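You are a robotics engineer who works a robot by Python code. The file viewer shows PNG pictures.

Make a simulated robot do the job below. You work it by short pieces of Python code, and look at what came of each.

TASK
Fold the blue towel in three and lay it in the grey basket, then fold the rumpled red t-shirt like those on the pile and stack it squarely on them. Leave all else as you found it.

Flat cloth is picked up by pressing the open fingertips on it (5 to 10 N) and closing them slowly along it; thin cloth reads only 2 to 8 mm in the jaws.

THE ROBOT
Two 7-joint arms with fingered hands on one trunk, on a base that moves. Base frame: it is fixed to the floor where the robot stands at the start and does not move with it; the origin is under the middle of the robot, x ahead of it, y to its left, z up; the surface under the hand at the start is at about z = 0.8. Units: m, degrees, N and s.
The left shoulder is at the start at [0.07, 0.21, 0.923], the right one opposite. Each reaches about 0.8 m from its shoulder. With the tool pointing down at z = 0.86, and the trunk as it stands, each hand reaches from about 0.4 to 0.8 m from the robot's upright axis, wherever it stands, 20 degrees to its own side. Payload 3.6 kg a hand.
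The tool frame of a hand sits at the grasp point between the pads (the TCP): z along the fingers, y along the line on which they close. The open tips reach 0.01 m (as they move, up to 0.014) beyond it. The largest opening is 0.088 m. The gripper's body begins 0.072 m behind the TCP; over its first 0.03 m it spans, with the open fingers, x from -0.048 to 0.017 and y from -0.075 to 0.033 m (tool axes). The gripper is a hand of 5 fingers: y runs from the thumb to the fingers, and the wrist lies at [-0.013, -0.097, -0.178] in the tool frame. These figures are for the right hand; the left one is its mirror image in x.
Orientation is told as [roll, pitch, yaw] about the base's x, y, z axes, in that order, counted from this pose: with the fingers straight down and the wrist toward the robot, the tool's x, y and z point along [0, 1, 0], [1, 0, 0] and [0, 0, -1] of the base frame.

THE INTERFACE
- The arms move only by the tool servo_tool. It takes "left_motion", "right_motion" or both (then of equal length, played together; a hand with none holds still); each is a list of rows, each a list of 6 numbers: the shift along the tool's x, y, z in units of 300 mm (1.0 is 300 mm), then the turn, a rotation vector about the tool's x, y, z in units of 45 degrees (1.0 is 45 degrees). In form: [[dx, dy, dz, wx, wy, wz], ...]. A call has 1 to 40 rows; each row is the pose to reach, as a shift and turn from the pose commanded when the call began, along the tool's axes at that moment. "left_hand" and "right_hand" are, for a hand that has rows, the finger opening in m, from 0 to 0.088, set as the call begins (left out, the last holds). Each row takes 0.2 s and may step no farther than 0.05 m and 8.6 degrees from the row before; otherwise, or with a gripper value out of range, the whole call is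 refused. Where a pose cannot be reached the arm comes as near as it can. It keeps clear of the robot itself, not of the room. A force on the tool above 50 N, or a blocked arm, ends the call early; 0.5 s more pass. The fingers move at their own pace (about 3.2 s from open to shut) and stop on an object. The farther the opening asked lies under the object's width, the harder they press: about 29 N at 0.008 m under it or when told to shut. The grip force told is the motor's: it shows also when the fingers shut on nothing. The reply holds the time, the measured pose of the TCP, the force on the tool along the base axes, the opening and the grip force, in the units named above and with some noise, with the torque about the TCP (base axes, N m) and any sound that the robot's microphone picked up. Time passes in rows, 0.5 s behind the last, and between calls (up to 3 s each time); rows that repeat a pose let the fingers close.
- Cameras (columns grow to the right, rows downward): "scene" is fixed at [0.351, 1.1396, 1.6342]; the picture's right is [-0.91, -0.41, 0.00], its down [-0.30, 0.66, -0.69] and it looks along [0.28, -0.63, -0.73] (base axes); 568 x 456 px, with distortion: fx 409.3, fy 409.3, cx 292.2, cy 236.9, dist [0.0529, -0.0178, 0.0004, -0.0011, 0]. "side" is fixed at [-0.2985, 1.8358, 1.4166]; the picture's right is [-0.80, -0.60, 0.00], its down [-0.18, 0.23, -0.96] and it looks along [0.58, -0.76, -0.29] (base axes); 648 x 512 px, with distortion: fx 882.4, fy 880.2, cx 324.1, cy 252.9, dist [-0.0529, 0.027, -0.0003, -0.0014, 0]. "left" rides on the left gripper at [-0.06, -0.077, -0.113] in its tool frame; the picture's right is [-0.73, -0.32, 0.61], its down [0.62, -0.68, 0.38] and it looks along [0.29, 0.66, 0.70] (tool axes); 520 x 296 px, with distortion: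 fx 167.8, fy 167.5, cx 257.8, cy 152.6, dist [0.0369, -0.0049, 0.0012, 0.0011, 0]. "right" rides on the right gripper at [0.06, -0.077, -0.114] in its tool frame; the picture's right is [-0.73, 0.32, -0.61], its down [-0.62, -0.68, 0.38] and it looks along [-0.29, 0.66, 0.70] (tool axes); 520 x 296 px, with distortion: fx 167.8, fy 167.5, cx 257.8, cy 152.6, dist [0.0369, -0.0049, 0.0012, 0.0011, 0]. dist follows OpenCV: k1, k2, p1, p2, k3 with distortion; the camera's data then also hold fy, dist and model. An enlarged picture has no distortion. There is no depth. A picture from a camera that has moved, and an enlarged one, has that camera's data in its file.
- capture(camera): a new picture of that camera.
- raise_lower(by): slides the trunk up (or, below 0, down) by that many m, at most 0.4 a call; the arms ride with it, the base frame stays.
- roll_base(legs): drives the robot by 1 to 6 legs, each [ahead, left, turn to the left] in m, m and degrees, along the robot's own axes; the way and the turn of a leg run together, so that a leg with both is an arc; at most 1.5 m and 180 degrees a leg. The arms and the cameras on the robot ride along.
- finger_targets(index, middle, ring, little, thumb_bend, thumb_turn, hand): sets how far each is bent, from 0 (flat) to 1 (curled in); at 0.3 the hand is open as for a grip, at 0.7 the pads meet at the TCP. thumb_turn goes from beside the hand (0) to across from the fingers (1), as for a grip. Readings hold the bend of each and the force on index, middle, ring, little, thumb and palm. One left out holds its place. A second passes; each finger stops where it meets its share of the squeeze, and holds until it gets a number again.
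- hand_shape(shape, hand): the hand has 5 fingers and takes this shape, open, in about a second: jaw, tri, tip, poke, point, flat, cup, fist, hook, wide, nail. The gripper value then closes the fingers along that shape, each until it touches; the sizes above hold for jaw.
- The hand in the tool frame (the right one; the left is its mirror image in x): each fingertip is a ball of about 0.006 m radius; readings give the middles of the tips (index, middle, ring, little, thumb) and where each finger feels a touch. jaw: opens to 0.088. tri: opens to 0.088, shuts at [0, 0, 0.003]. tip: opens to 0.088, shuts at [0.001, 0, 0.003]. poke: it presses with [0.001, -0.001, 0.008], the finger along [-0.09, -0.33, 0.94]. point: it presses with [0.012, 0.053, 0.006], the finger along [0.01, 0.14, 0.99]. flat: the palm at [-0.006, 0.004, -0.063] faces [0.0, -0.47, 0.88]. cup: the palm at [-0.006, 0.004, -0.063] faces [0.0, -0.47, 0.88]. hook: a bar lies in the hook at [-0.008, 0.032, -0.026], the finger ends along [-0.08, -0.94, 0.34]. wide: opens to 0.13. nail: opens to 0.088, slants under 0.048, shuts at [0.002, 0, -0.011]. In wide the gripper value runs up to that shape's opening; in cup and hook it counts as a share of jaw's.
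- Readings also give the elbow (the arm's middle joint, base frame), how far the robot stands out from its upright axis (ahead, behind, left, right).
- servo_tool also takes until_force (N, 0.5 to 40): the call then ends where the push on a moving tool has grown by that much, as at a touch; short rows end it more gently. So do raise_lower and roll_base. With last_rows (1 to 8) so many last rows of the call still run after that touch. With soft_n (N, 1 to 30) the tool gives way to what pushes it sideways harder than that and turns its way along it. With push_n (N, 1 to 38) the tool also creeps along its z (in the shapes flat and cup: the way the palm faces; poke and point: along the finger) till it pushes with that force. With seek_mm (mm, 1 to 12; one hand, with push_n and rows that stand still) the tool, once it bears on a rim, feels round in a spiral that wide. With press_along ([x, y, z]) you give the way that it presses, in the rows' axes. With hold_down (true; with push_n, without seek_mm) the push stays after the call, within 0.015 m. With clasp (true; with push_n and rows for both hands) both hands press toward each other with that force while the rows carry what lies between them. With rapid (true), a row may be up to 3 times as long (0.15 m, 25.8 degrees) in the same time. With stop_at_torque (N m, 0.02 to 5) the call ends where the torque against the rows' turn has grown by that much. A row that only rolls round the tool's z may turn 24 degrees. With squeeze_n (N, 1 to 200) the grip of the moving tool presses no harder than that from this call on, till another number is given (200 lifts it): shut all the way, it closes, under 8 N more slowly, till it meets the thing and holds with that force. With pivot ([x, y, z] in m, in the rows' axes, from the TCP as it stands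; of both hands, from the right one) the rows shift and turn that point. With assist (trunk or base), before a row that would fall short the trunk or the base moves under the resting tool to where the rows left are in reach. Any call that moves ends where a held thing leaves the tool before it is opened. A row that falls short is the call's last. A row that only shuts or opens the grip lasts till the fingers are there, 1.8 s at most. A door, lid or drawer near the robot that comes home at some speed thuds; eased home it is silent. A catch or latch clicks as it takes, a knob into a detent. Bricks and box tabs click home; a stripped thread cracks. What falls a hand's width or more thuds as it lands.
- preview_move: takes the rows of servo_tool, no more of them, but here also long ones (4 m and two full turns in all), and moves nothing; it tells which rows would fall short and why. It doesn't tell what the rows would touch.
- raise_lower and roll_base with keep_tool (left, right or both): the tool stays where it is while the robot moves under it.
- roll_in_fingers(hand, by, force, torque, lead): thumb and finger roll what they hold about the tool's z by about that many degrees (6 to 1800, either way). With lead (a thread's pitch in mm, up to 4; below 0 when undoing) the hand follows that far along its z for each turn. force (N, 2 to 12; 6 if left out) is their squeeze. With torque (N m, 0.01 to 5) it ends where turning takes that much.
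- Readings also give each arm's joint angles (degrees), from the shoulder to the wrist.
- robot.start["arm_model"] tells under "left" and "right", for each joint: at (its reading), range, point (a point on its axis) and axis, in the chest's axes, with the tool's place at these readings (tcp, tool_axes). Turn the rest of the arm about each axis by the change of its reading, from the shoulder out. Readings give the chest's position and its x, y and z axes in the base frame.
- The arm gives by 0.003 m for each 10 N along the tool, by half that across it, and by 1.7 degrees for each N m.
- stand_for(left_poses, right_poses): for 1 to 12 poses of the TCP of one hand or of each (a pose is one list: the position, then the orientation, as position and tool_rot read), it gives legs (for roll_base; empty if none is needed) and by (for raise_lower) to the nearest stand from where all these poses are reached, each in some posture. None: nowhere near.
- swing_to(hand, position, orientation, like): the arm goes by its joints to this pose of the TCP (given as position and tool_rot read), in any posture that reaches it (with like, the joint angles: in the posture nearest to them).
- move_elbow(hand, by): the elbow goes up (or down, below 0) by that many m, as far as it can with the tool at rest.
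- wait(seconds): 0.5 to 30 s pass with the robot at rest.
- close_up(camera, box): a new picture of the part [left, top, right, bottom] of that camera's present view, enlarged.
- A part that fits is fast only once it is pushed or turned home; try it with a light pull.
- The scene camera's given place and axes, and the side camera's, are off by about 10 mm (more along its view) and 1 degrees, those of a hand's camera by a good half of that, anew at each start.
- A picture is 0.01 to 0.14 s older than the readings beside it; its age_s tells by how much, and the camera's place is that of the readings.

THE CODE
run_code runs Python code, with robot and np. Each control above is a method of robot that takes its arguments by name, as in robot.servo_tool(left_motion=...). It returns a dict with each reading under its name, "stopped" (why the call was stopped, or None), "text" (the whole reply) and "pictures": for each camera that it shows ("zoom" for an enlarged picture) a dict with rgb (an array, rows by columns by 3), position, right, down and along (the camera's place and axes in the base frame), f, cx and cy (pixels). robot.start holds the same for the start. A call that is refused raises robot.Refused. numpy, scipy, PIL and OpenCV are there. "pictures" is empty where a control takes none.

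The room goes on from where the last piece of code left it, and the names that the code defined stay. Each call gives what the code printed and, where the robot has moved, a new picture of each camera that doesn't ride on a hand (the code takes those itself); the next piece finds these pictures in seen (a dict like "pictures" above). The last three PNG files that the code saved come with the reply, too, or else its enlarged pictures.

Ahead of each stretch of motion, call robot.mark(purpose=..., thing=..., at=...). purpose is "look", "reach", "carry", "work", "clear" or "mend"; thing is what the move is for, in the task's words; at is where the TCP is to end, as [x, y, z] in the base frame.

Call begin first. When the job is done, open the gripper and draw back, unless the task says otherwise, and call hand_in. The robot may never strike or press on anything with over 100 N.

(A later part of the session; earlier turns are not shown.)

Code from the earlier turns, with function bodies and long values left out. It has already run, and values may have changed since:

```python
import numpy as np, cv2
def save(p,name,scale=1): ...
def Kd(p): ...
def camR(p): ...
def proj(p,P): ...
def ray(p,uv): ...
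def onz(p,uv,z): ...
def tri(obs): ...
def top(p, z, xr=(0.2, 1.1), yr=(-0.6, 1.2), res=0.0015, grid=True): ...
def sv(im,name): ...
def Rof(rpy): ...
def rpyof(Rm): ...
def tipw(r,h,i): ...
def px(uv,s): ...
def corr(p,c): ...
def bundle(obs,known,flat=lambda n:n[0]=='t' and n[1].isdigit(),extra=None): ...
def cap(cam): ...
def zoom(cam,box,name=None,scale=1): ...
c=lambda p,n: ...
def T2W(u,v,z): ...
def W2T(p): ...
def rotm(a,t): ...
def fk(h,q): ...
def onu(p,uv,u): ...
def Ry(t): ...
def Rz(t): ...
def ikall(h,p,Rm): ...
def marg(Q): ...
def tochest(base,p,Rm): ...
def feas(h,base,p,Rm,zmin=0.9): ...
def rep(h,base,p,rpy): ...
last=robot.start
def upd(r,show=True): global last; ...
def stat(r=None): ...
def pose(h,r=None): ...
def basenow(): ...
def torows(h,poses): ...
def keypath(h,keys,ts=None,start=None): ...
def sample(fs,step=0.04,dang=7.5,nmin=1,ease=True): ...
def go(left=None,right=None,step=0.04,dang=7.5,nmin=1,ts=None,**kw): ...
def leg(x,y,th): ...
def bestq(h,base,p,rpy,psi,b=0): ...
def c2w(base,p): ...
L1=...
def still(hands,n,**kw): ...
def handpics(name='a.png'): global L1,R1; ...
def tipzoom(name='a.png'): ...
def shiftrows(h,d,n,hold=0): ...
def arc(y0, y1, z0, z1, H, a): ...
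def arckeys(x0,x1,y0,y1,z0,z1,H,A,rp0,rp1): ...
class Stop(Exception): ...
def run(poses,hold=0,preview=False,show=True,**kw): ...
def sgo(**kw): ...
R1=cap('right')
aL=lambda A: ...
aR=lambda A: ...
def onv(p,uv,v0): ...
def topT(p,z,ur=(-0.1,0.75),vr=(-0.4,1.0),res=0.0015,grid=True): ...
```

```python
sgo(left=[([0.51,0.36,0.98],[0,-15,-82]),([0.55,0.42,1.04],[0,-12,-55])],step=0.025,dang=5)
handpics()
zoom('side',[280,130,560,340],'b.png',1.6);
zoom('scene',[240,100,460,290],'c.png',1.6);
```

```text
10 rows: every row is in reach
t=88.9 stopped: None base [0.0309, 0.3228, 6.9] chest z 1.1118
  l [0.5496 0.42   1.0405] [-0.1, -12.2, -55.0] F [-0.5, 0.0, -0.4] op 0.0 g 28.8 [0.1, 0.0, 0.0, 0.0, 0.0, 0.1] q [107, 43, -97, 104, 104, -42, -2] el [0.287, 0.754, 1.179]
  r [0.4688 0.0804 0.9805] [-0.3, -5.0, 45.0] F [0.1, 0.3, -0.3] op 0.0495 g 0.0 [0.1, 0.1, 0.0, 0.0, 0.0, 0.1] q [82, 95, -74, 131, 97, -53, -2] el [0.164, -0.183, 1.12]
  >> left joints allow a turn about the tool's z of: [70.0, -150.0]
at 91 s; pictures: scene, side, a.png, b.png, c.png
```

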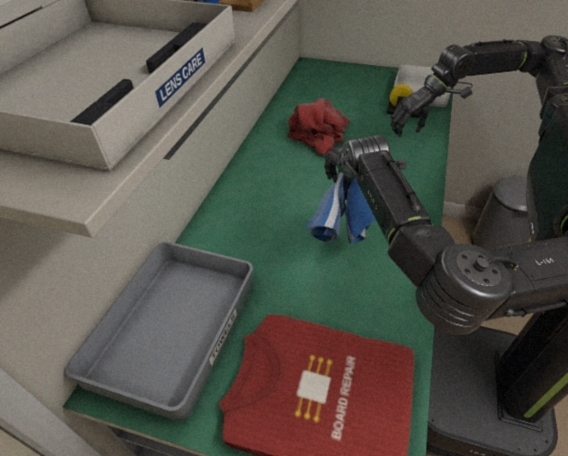

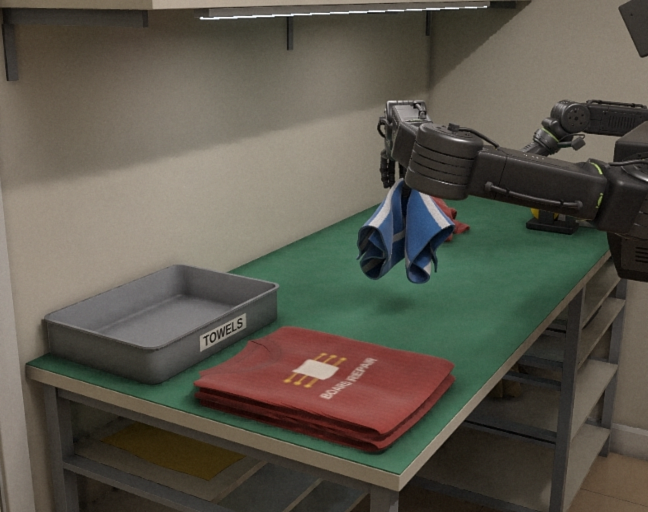

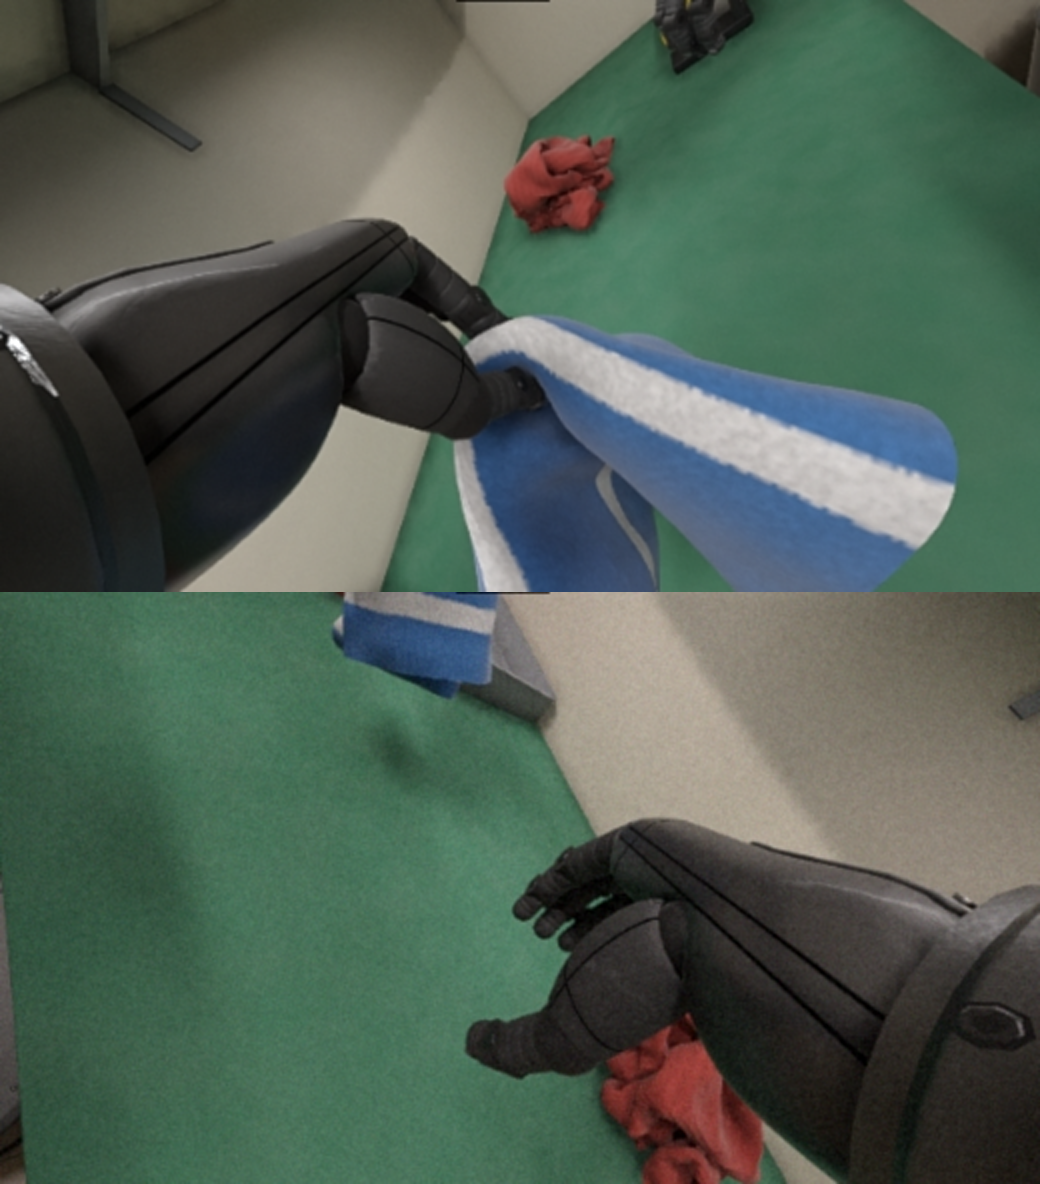

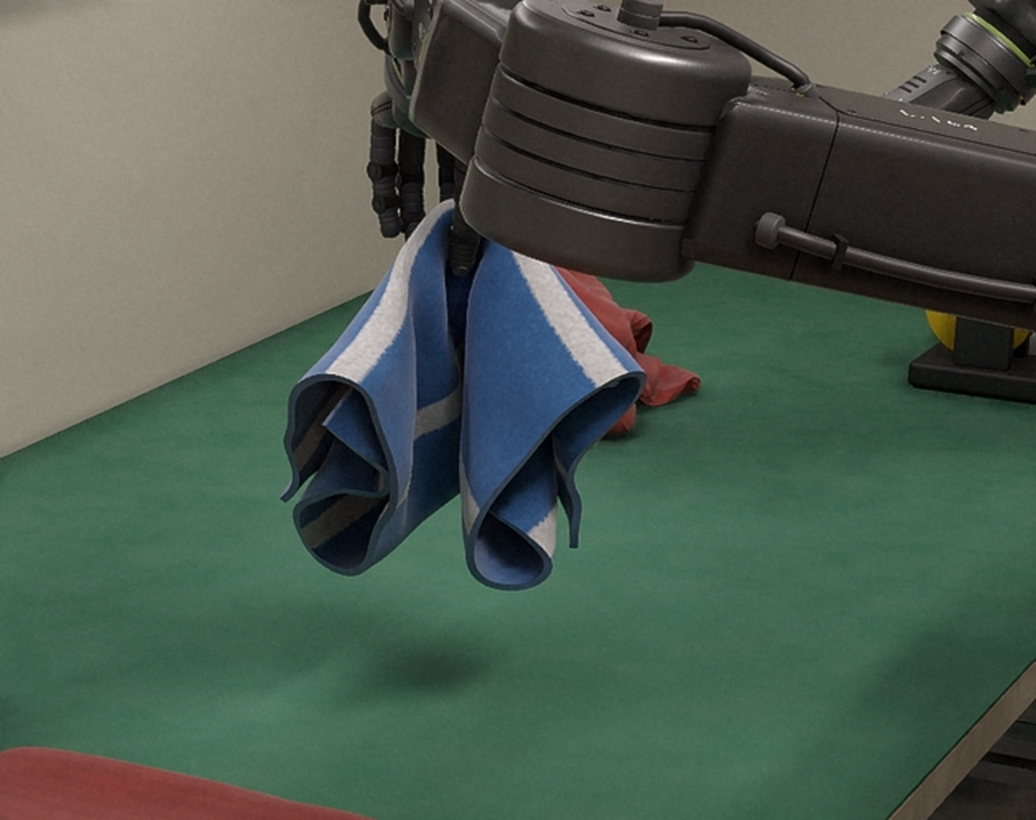

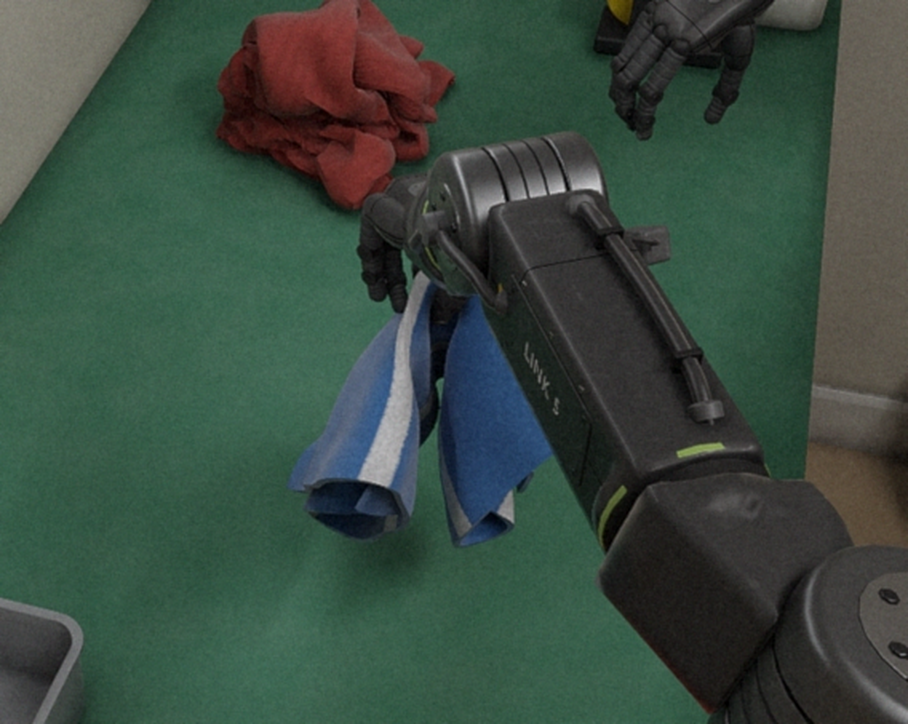

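```python
robot.mark(purpose='mend',thing='blue towel',at=[float(x) for x in T2W(0.21,0.45,0.825)])
def TK(u,v,z,pitch=0,yaw=0,roll=0): return (T2W(u,v,z),[roll,pitch,yaw+6.7])
sgo(left=[TK(0.385,0.27,1.015,-15,-56),TK(0.375,0.285,0.965,-15,-54),TK(0.335,0.34,0.925,-15,-48),TK(0.29,0.39,0.89,-15,-38)],step=0.025,dang=5)
handpics()
zoom('side',[280,170,560,370],'b.png',1.6);
zoom('scene',[240,130,460,310],'c.png',1.6);
```

```text
17 rows: every row is in reach
t=94.8 stopped: None base [0.0309, 0.3228, 6.9] chest z 1.1116
  l [0.5771 0.4213 0.8894] [0.0, -15.2, -31.3] F [0.1, -0.3, 0.8] op 0.0 g 29.0 [0.1, 0.1, 0.0, 0.0, 0.1, 0.0] q [92, 40, -106, 109, 42, -36, 59] el [0.308, 0.743, 1.112]
  r [0.469  0.0802 0.9804] [-0.2, -5.0, 45.0] F [0.1, 0.5, 0.4] op 0.0495 g 0.0 [0.1, 0.0, 0.0, 0.0, 0.0, 0.0] q [82, 95, -74, 131, 97, -54, -2] el [0.164, -0.183, 1.119]
  >> left joints allow a turn about the tool's z of: [20.0, -160.0]
at 95 s; pictures: scene, side, a.png, b.png, c.png
```

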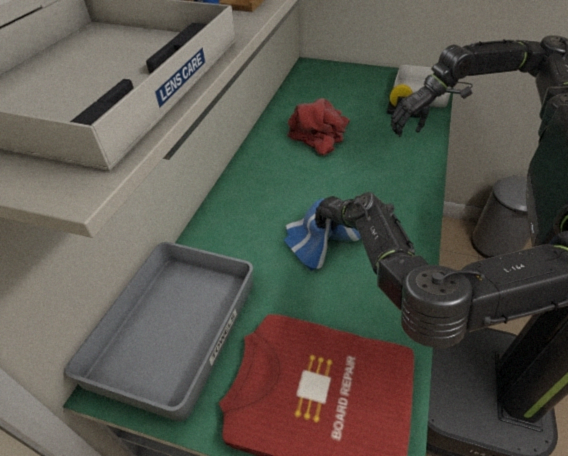

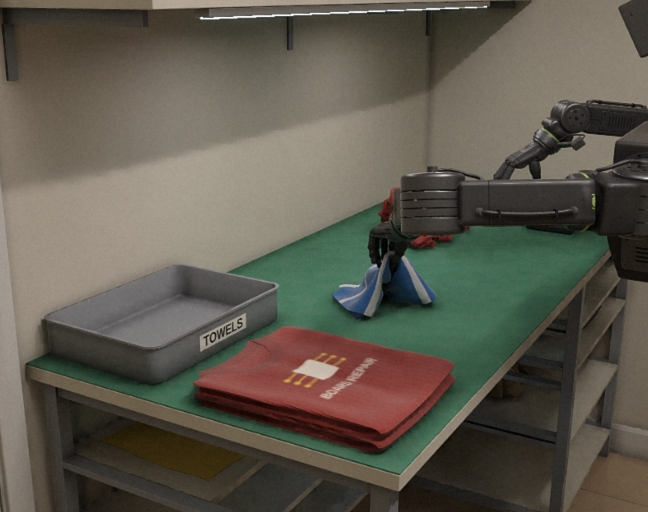

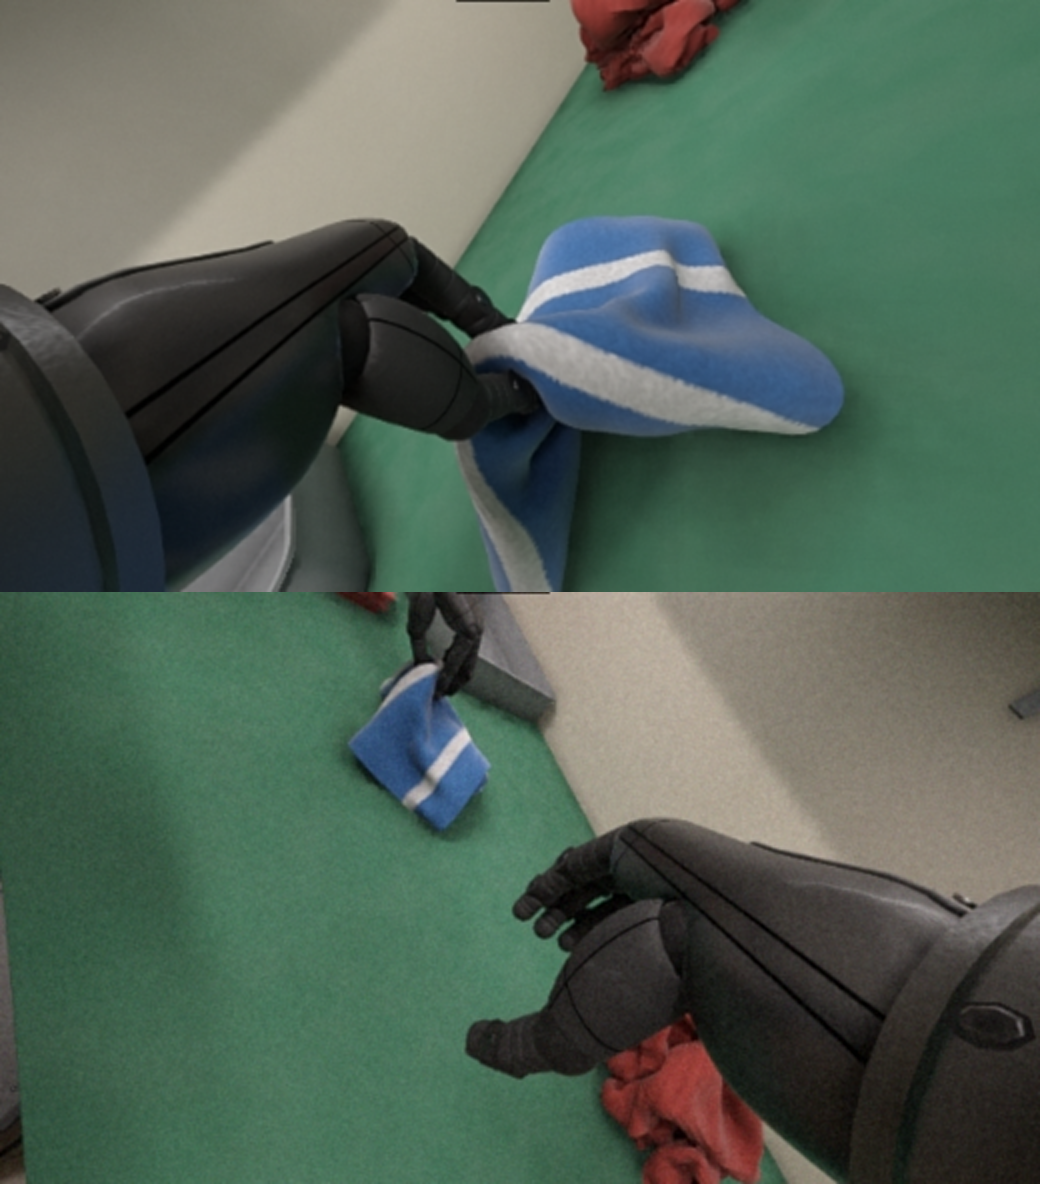

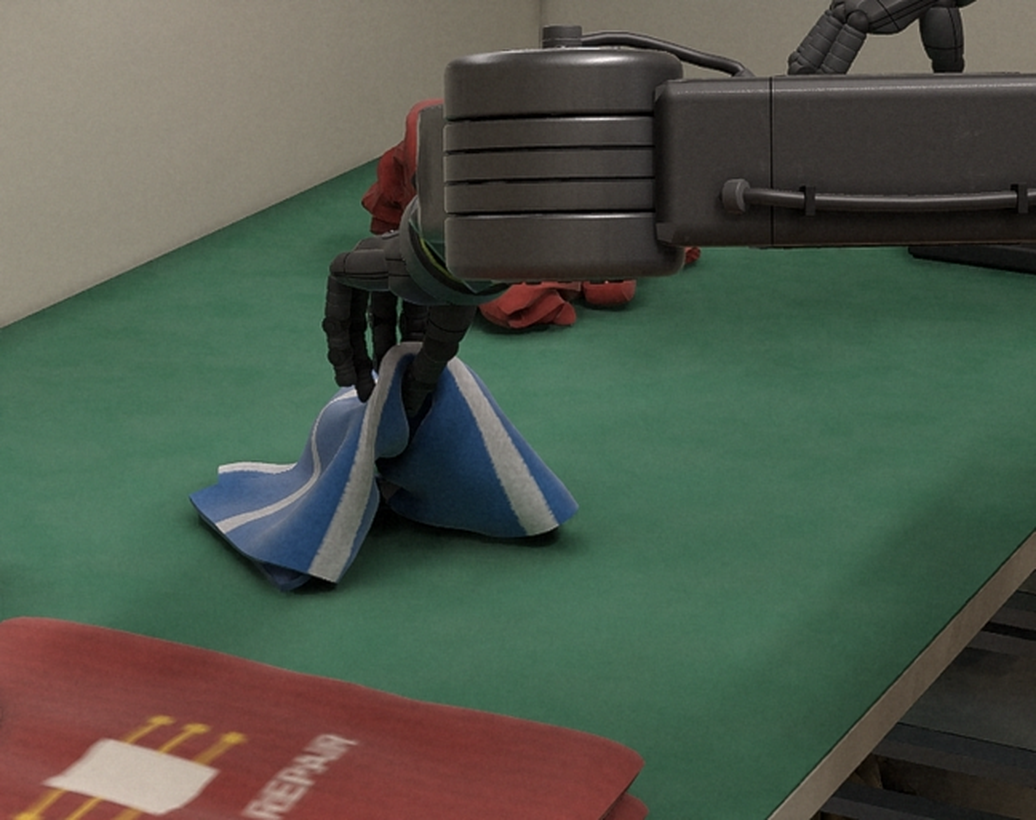

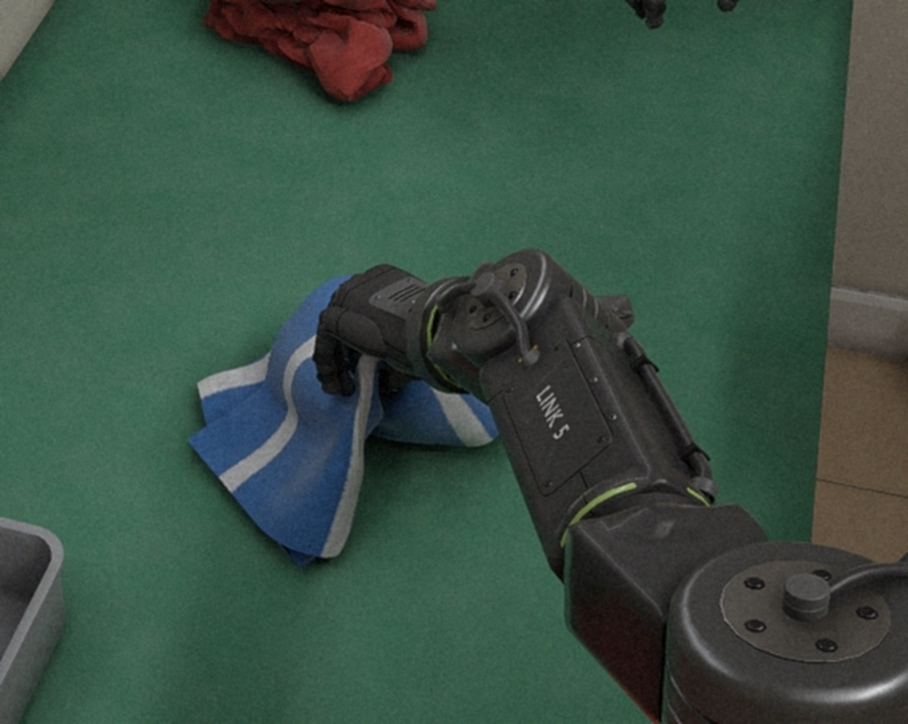

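```python
sgo(left=[TK(0.245,0.425,0.865,-12,-28),TK(0.20,0.445,0.838,-12,-18),TK(0.17,0.455,0.824,-12,-12)],step=0.02,dang=4)
handpics()
zoom('side',[300,200,560,390],'b.png',1.6);
zoom('scene',[260,160,460,320],'c.png',1.6);
```

```text
9 rows: every row is in reach
t=97.2 stopped: None base [0.0309, 0.3228, 6.9] chest z 1.1123
  l [0.4497 0.4716 0.8258] [0.1, -12.1, -5.4] F [1.5, 0.1, 2.9] op 0.0 g 29.1 [0.0, 0.0, 0.0, 0.0, 0.1, 0.0] q [76, 49, -106, 136, 13, -74, 92] el [0.264, 0.776, 1.05]
  r [0.4688 0.0803 0.9804] [-0.3, -5.0, 45.1] F [-0.2, -0.2, 0.2] op 0.0495 g 0.3 [0.1, 0.1, 0.0, 0.0, 0.0, 0.0] q [82, 95, -74, 131, 97, -53, -2] el [0.164, -0.183, 1.12]
  >> left joints allow a turn about the tool's z of: [70.0, -10.0]
at 97 s; pictures: scene, side, a.png, b.png, c.png
```

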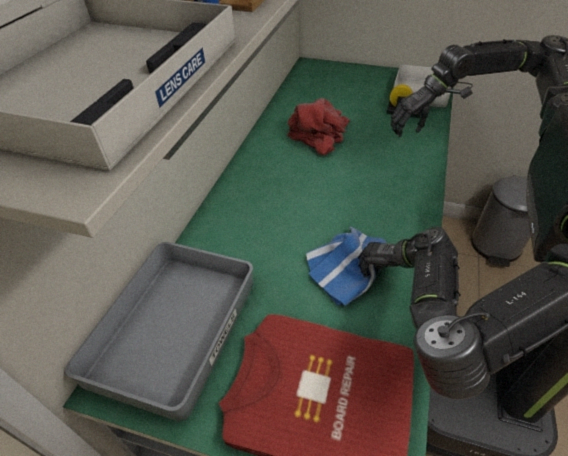

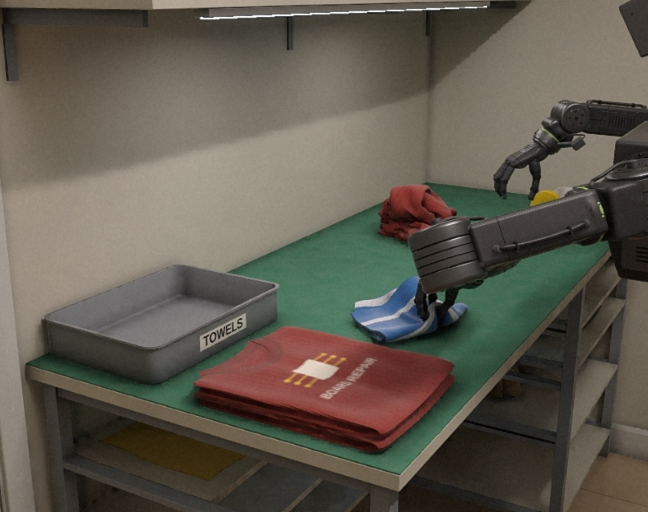

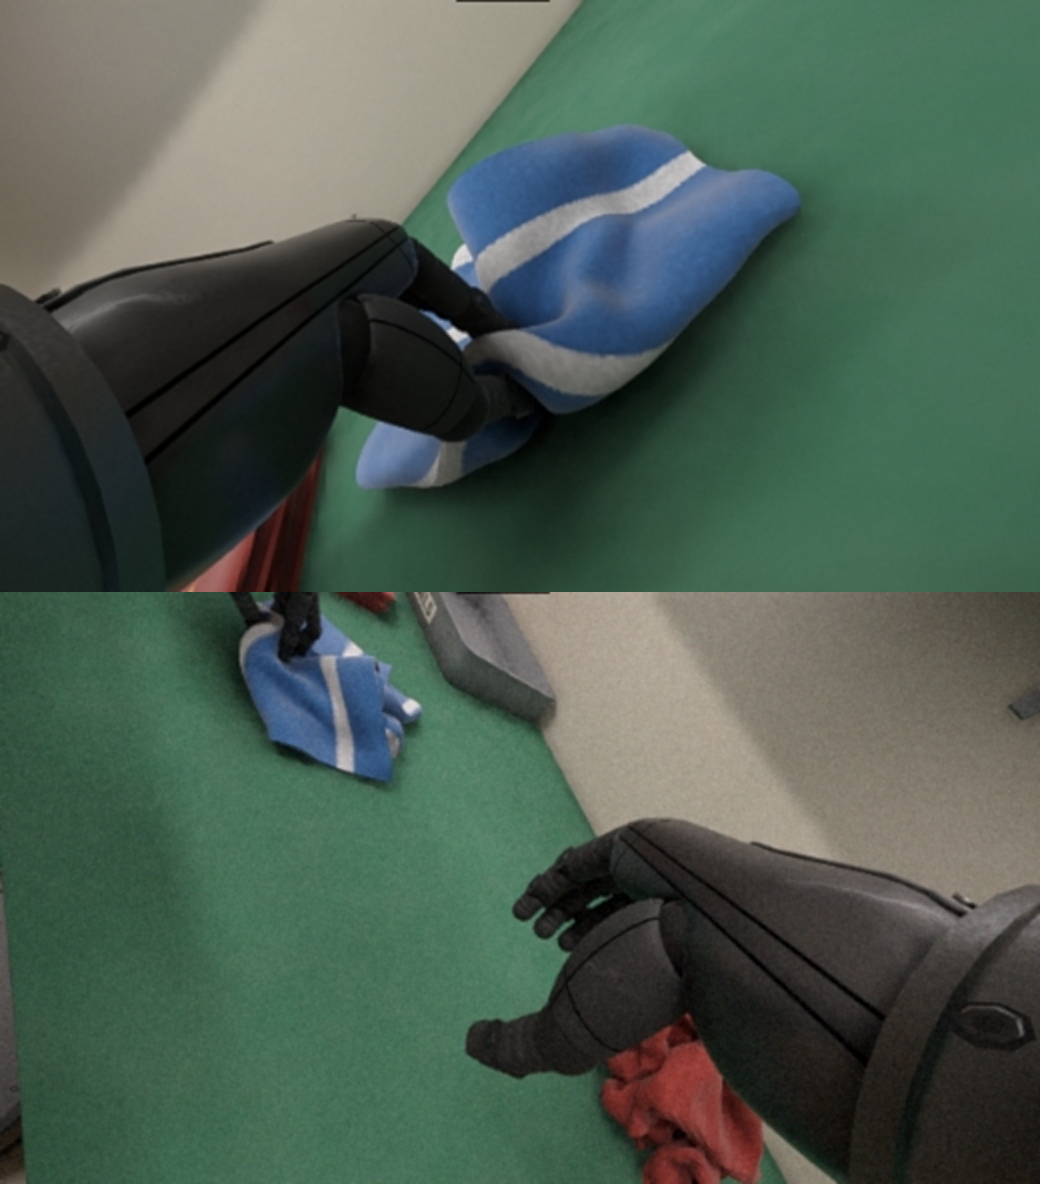

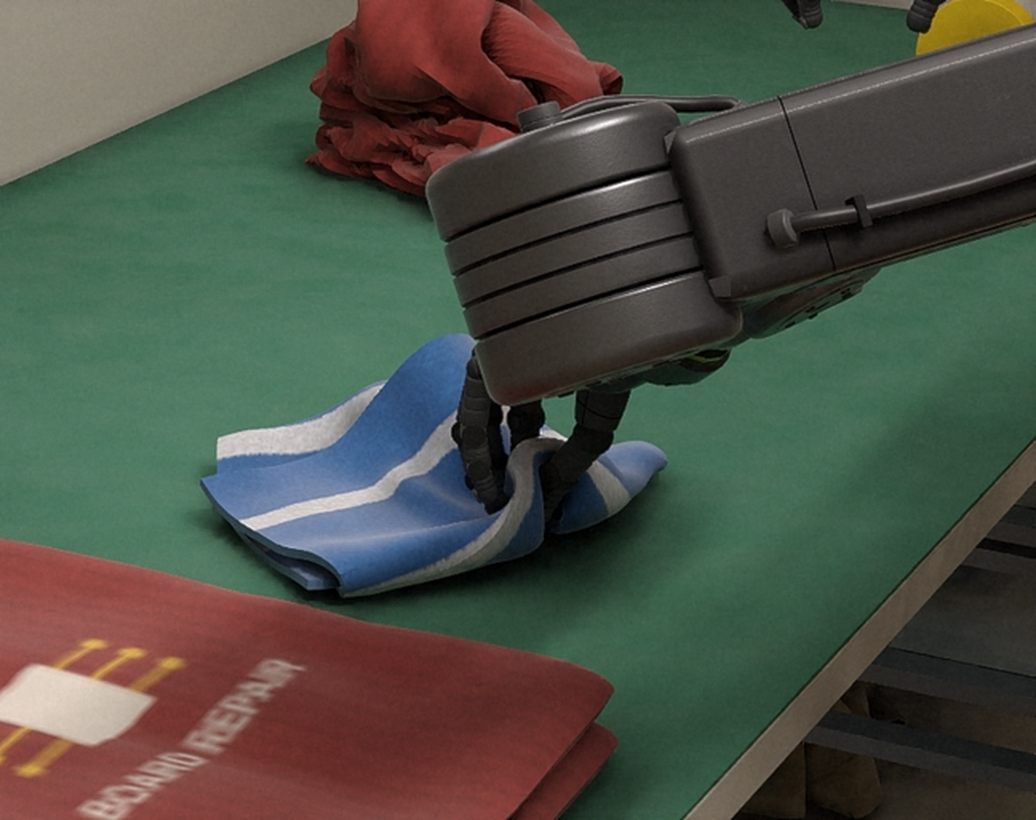

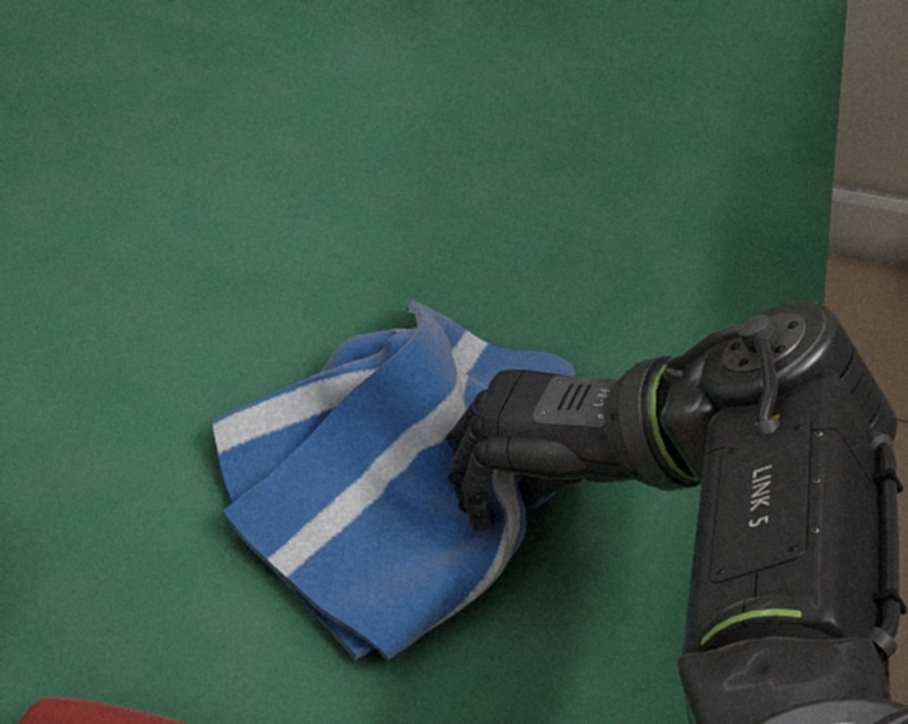

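```python
Za=zoom('side',[300,200,560,390]);Zb=zoom('scene',[260,160,460,320])
P,e=tri([(Za,px((667,458),1.6)),(L1,px((800,200),2)),(R1,px((270,148),2))]);print('right near corner',W2T(P),e)
P,e=tri([(Za,px((342,592),1.6)),(Zb,px((388,657),1.6))]);print('left near corner',W2T(P),e)
P,e=tri([(Zb,px((412,301),1.6)),(R1,px((390,188),2))]);print('flap right corner',W2T(P),e)
sv(np.hstack([topT(x,0.815,(0.05,0.45),(0.25,0.65),0.0007) for x in(L1,R1,Zb)]),'c.png')
zoom('right',[100,0,260,110],'a.png',2);
```

```text
right near corner [0.1411 0.3439 0.811 ] [array([ 0.2, -0.1]), array([1.3, 0.8]), array([ 0.7, -0.1])]
left near corner [0.2073 0.5735 0.8082] [array([ 1.1, -0.3]), array([-1.1,  0.5])]
flap right corner [0.245  0.3164 0.8133] [array([0.1, 0.2]), array([0.1, 0. ])]
at 97 s; pictures: c.png, a.png
```

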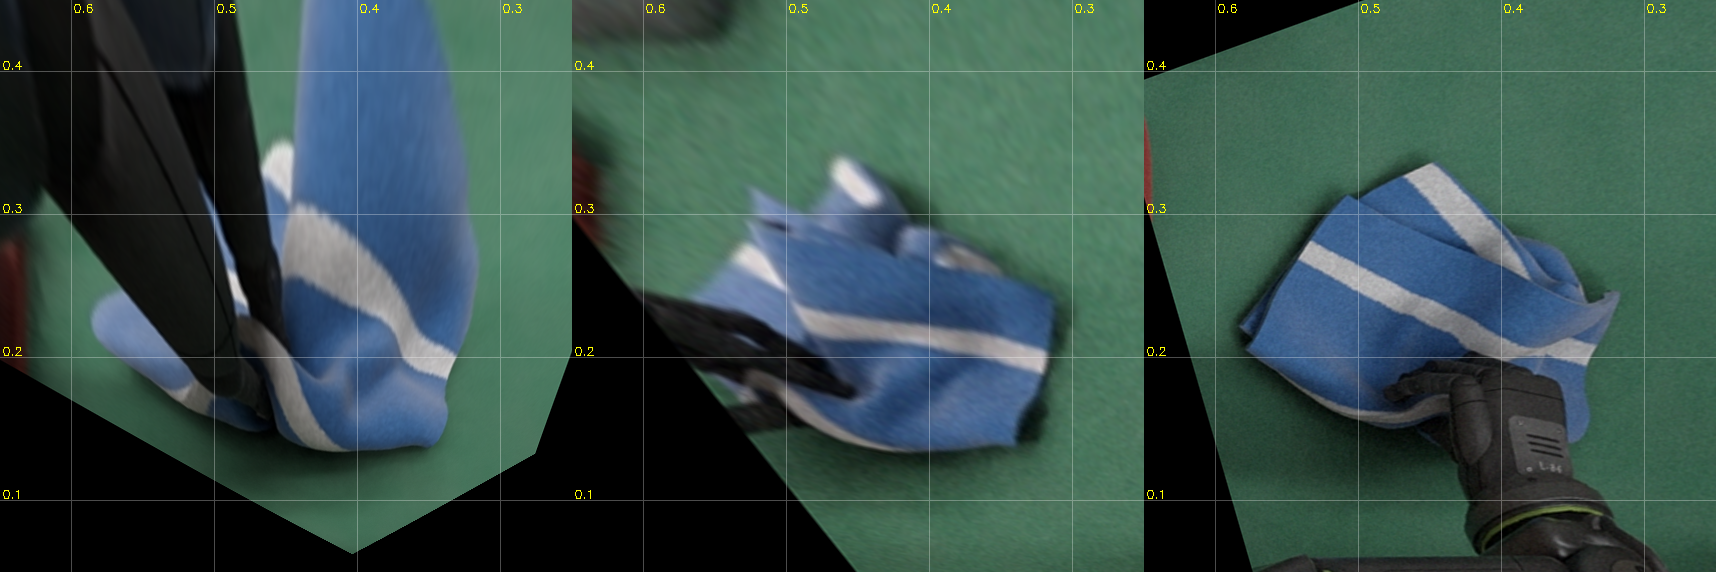

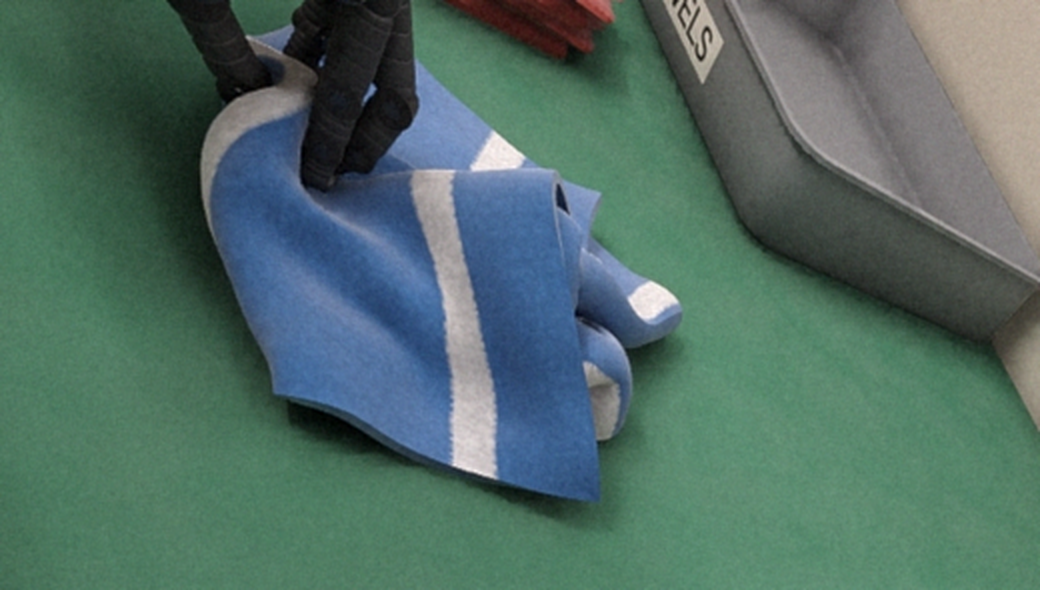

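```python
robot.mark(purpose='mend',thing='blue towel',at=[float(x) for x in T2W(0.235,0.335,0.812)])
run({'left':shiftrows('left',[0,0,0.004],7,1)},left_hand=0.05)
sgo(left=[TK(0.175,0.465,0.875,-10,-18),TK(0.25,0.60,0.94,-5,-45)],right=[TK(0.22,0.19,0.94,-3,25),TK(0.245,0.31,0.88,0,10)],step=0.04,right_hand=0.042)
handpics()
Za=zoom('side',[300,200,560,390],'b.png',1.6);Zb=zoom('scene',[260,160,460,320])
sv(np.hstack([topT(x,0.812,(0.05,0.45),(0.25,0.65),0.0007) for x in(L1,R1,Zb)]),'c.png')
```

```text
t=99.8 stopped: None base [0.0309, 0.3228, 6.9] chest z 1.1125
  l [0.4487 0.4721 0.8285] [0.1, -11.8, -5.3] F [-0.1, 0.4, 0.1] op 0.0498 g 0.1 [0.1, 0.1, 0.1, 0.0, 0.0, 0.1] q [77, 49, -107, 136, 14, -74, 92] el [0.265, 0.776, 1.054]
  r [0.4688 0.0804 0.9805] [-0.3, -5.0, 45.0] F [-0.1, 0.0, 0.1] op 0.0495 g 0.2 [0.0, 0.1, 0.0, 0.0, 0.0, 0.1] q [82, 95, -74, 131, 97, -53, -2] el [0.164, -0.183, 1.12]
  >> left joints allow a turn about the tool's z of: [60.0, -10.0]
9 rows: every row is in reach
t=103.0 stopped: None base [0.0309, 0.3228, 6.9] chest z 1.112
  l [0.5133 0.6245 0.9399] [0.1, -5.0, -38.3] F [-0.2, 0.3, -0.4] op 0.0498 g 0.1 [0.0, 0.1, 0.1, 0.0, 0.0, 0.0] q [102, 71, -104, 110, 98, -44, -9] el [0.169, 0.833, 1.131]
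  r [0.5419 0.3362 0.8805] [0.2, 0.0, 16.6] F [0.0, 0.3, -0.4] op 0.042 g 0.0 [0.0, 0.0, 0.0, 0.1, 0.1, 0.0] q [88, 34, -97, 115, 48, -73, 79] el [0.411, 0.007, 1.097]
  >> left joints allow a turn about the tool's z of: [70.0, -140.0] | right joints allow a turn about the tool's z of: [100.0, -130.0]
at 103 s; pictures: scene, side, a.png, b.png, c.png
```

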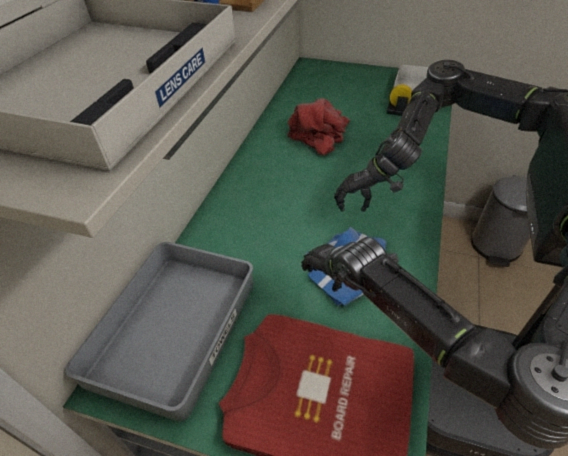

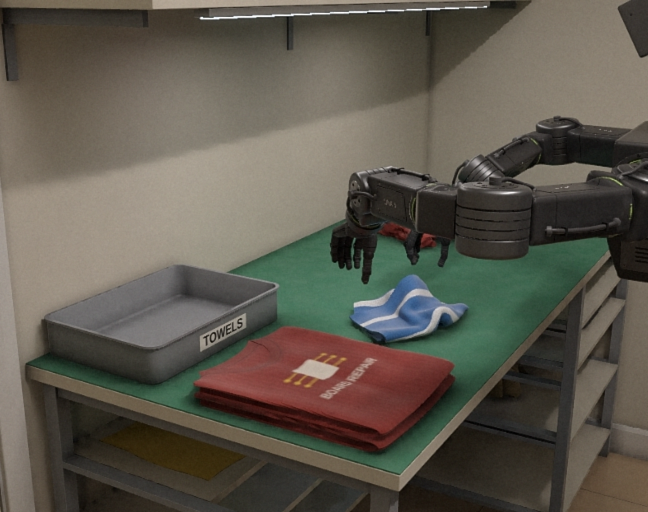

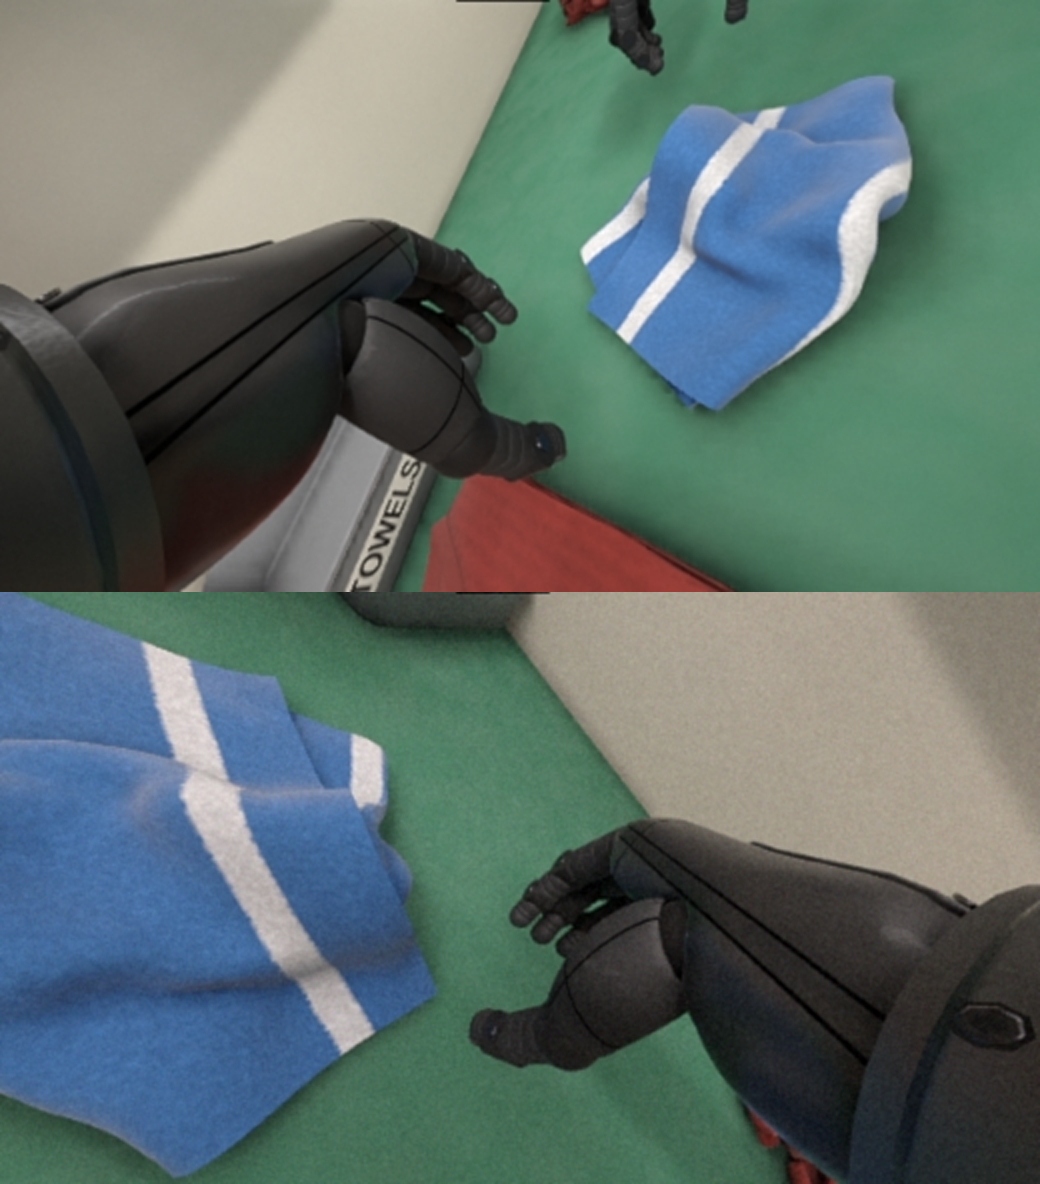

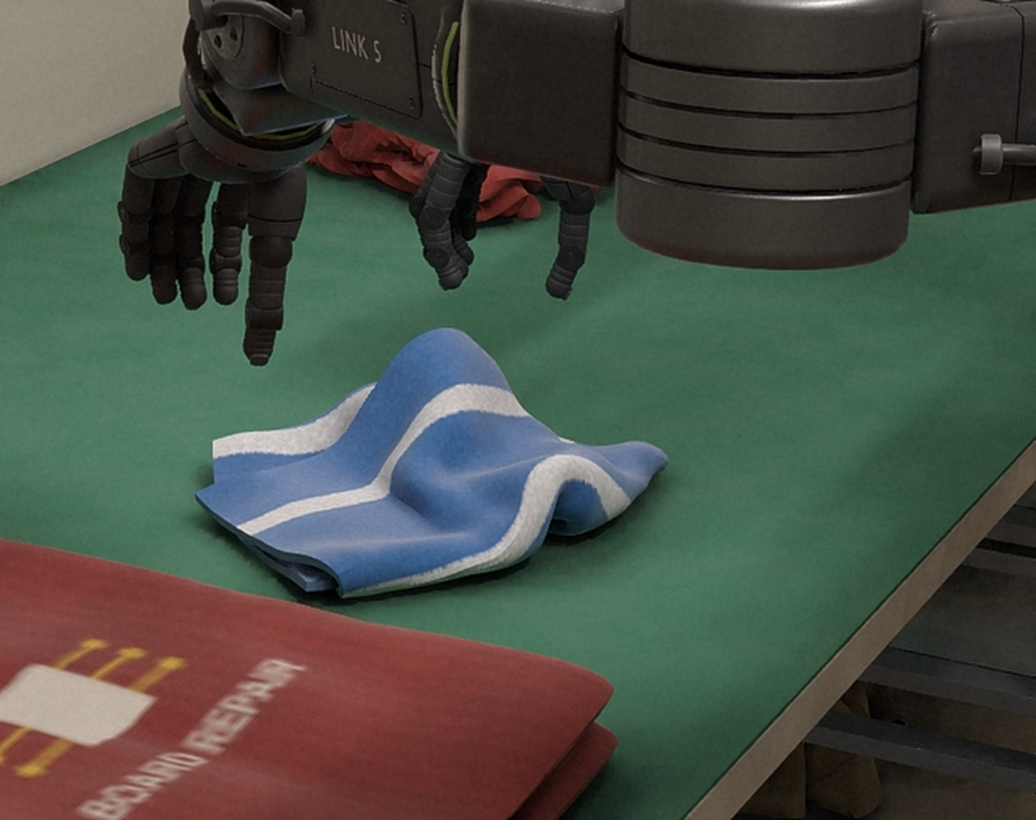

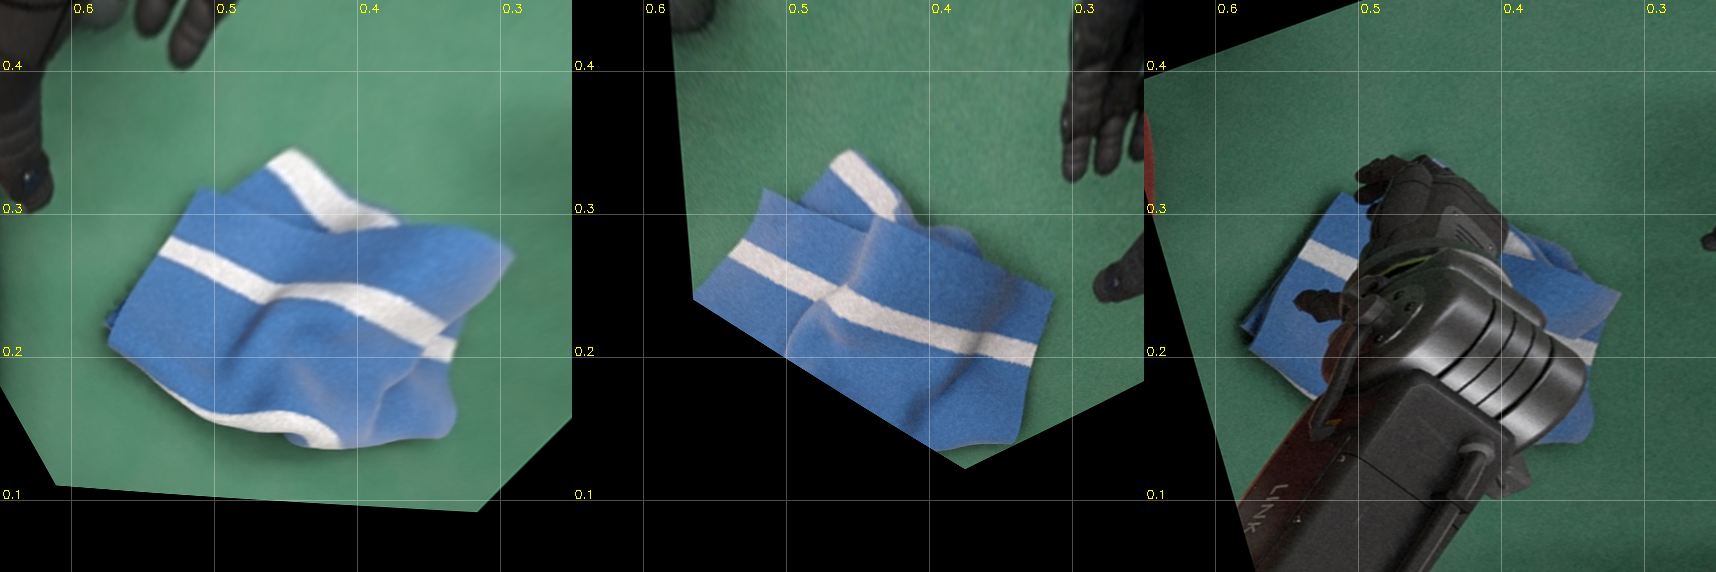

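```python
sgo(right=[TK(0.247,0.33,0.845,0,-8),TK(0.246,0.333,0.816,1,-14)],step=0.02)
run({'right':shiftrows('right',[0,0,-0.003],2,2)},push_n=6)
a=zoom('right',[100,60,320,250])
run({'right':shiftrows('right',[0,0,0],8,1)},push_n=6,right_hand=0.0)
b=zoom('right',[100,60,320,250])
sv(np.vstack([cv2.resize(x['rgb'],None,fx=1.7,fy=1.7,interpolation=cv2.INTER_CUBIC) for x in(a,b)]),'a.png')
```

```text
5 rows: every row is in reach
t=104.5 stopped: None base [0.0309, 0.3228, 6.9] chest z 1.1128
  l [0.5132 0.6249 0.9389] [0.1, -5.0, -38.3] F [-0.5, -0.3, -0.2] op 0.0498 g 0.0 [0.0, 0.0, 0.0, 0.0, 0.0, 0.0] q [102, 70, -106, 110, 98, -43, -9] el [0.169, 0.833, 1.133]
  r [0.5399 0.3592 0.8155] [-0.2, 1.1, -7.4] F [0.0, 0.0, 0.5] op 0.042 g 0.0 [0.0, 0.0, 0.1, 0.1, 0.1, 0.0] q [91, 18, -112, 104, 49, -79, 112] el [0.431, 0.087, 1.107]
  >> right joints allow a turn about the tool's z of: [80.0, -70.0]
t=105.5 stopped: None base [0.0309, 0.3228, 6.9] chest z 1.1129
  l [0.5128 0.6249 0.9394] [0.1, -5.0, -38.3] F [0.0, -0.1, -0.1] op 0.0498 g 0.1 [0.0, 0.0, 0.1, 0.0, 0.1, 0.0] q [102, 70, -106, 110, 98, -43, -9] el [0.169, 0.833, 1.133]
  r [0.5395 0.3594 0.8109] [-0.2, 1.2, -7.4] F [0.2, 0.6, 6.9] op 0.042 g 0.1 [0.1, 0.0, 0.0, 0.0, 0.0, 0.0] q [90, 18, -113, 104, 49, -78, 112] el [0.431, 0.088, 1.103]
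  >> left_mean force: [-0.47, -0.11, 0.09] | right_mean force: [0.48, 0.47, 6.25] | right joints allow a turn about the tool's z of: [80.0, -70.0]
t=109.5 stopped: None base [0.0309, 0.3228, 6.9] chest z 1.1128
  l [0.513  0.6249 0.9394] [0.1, -5.0, -38.3] F [-0.5, -0.5, 0.0] op 0.0498 g 0.0 [0.0, 0.1, 0.0, 0.1, 0.0, 0.0] q [102, 70, -106, 110, 98, -43, -9] el [0.169, 0.833, 1.133]
  r [0.5394 0.3598 0.8108] [-0.2, 1.1, -7.3] F [0.1, 0.4, 5.8] op 0.0 g 29.2 [0.0, 0.0, 0.1, 0.0, 0.0, 0.1] q [90, 18, -113, 104, 48, -79, 112] el [0.431, 0.088, 1.103]
  >> left_mean force: [-0.47, -0.17, 0.05] | right_mean force: [-0.33, 0.2, 5.77] | right joints allow a turn about the tool's z of: [80.0, -70.0]
at 110 s; pictures: scene, side, a.png
```

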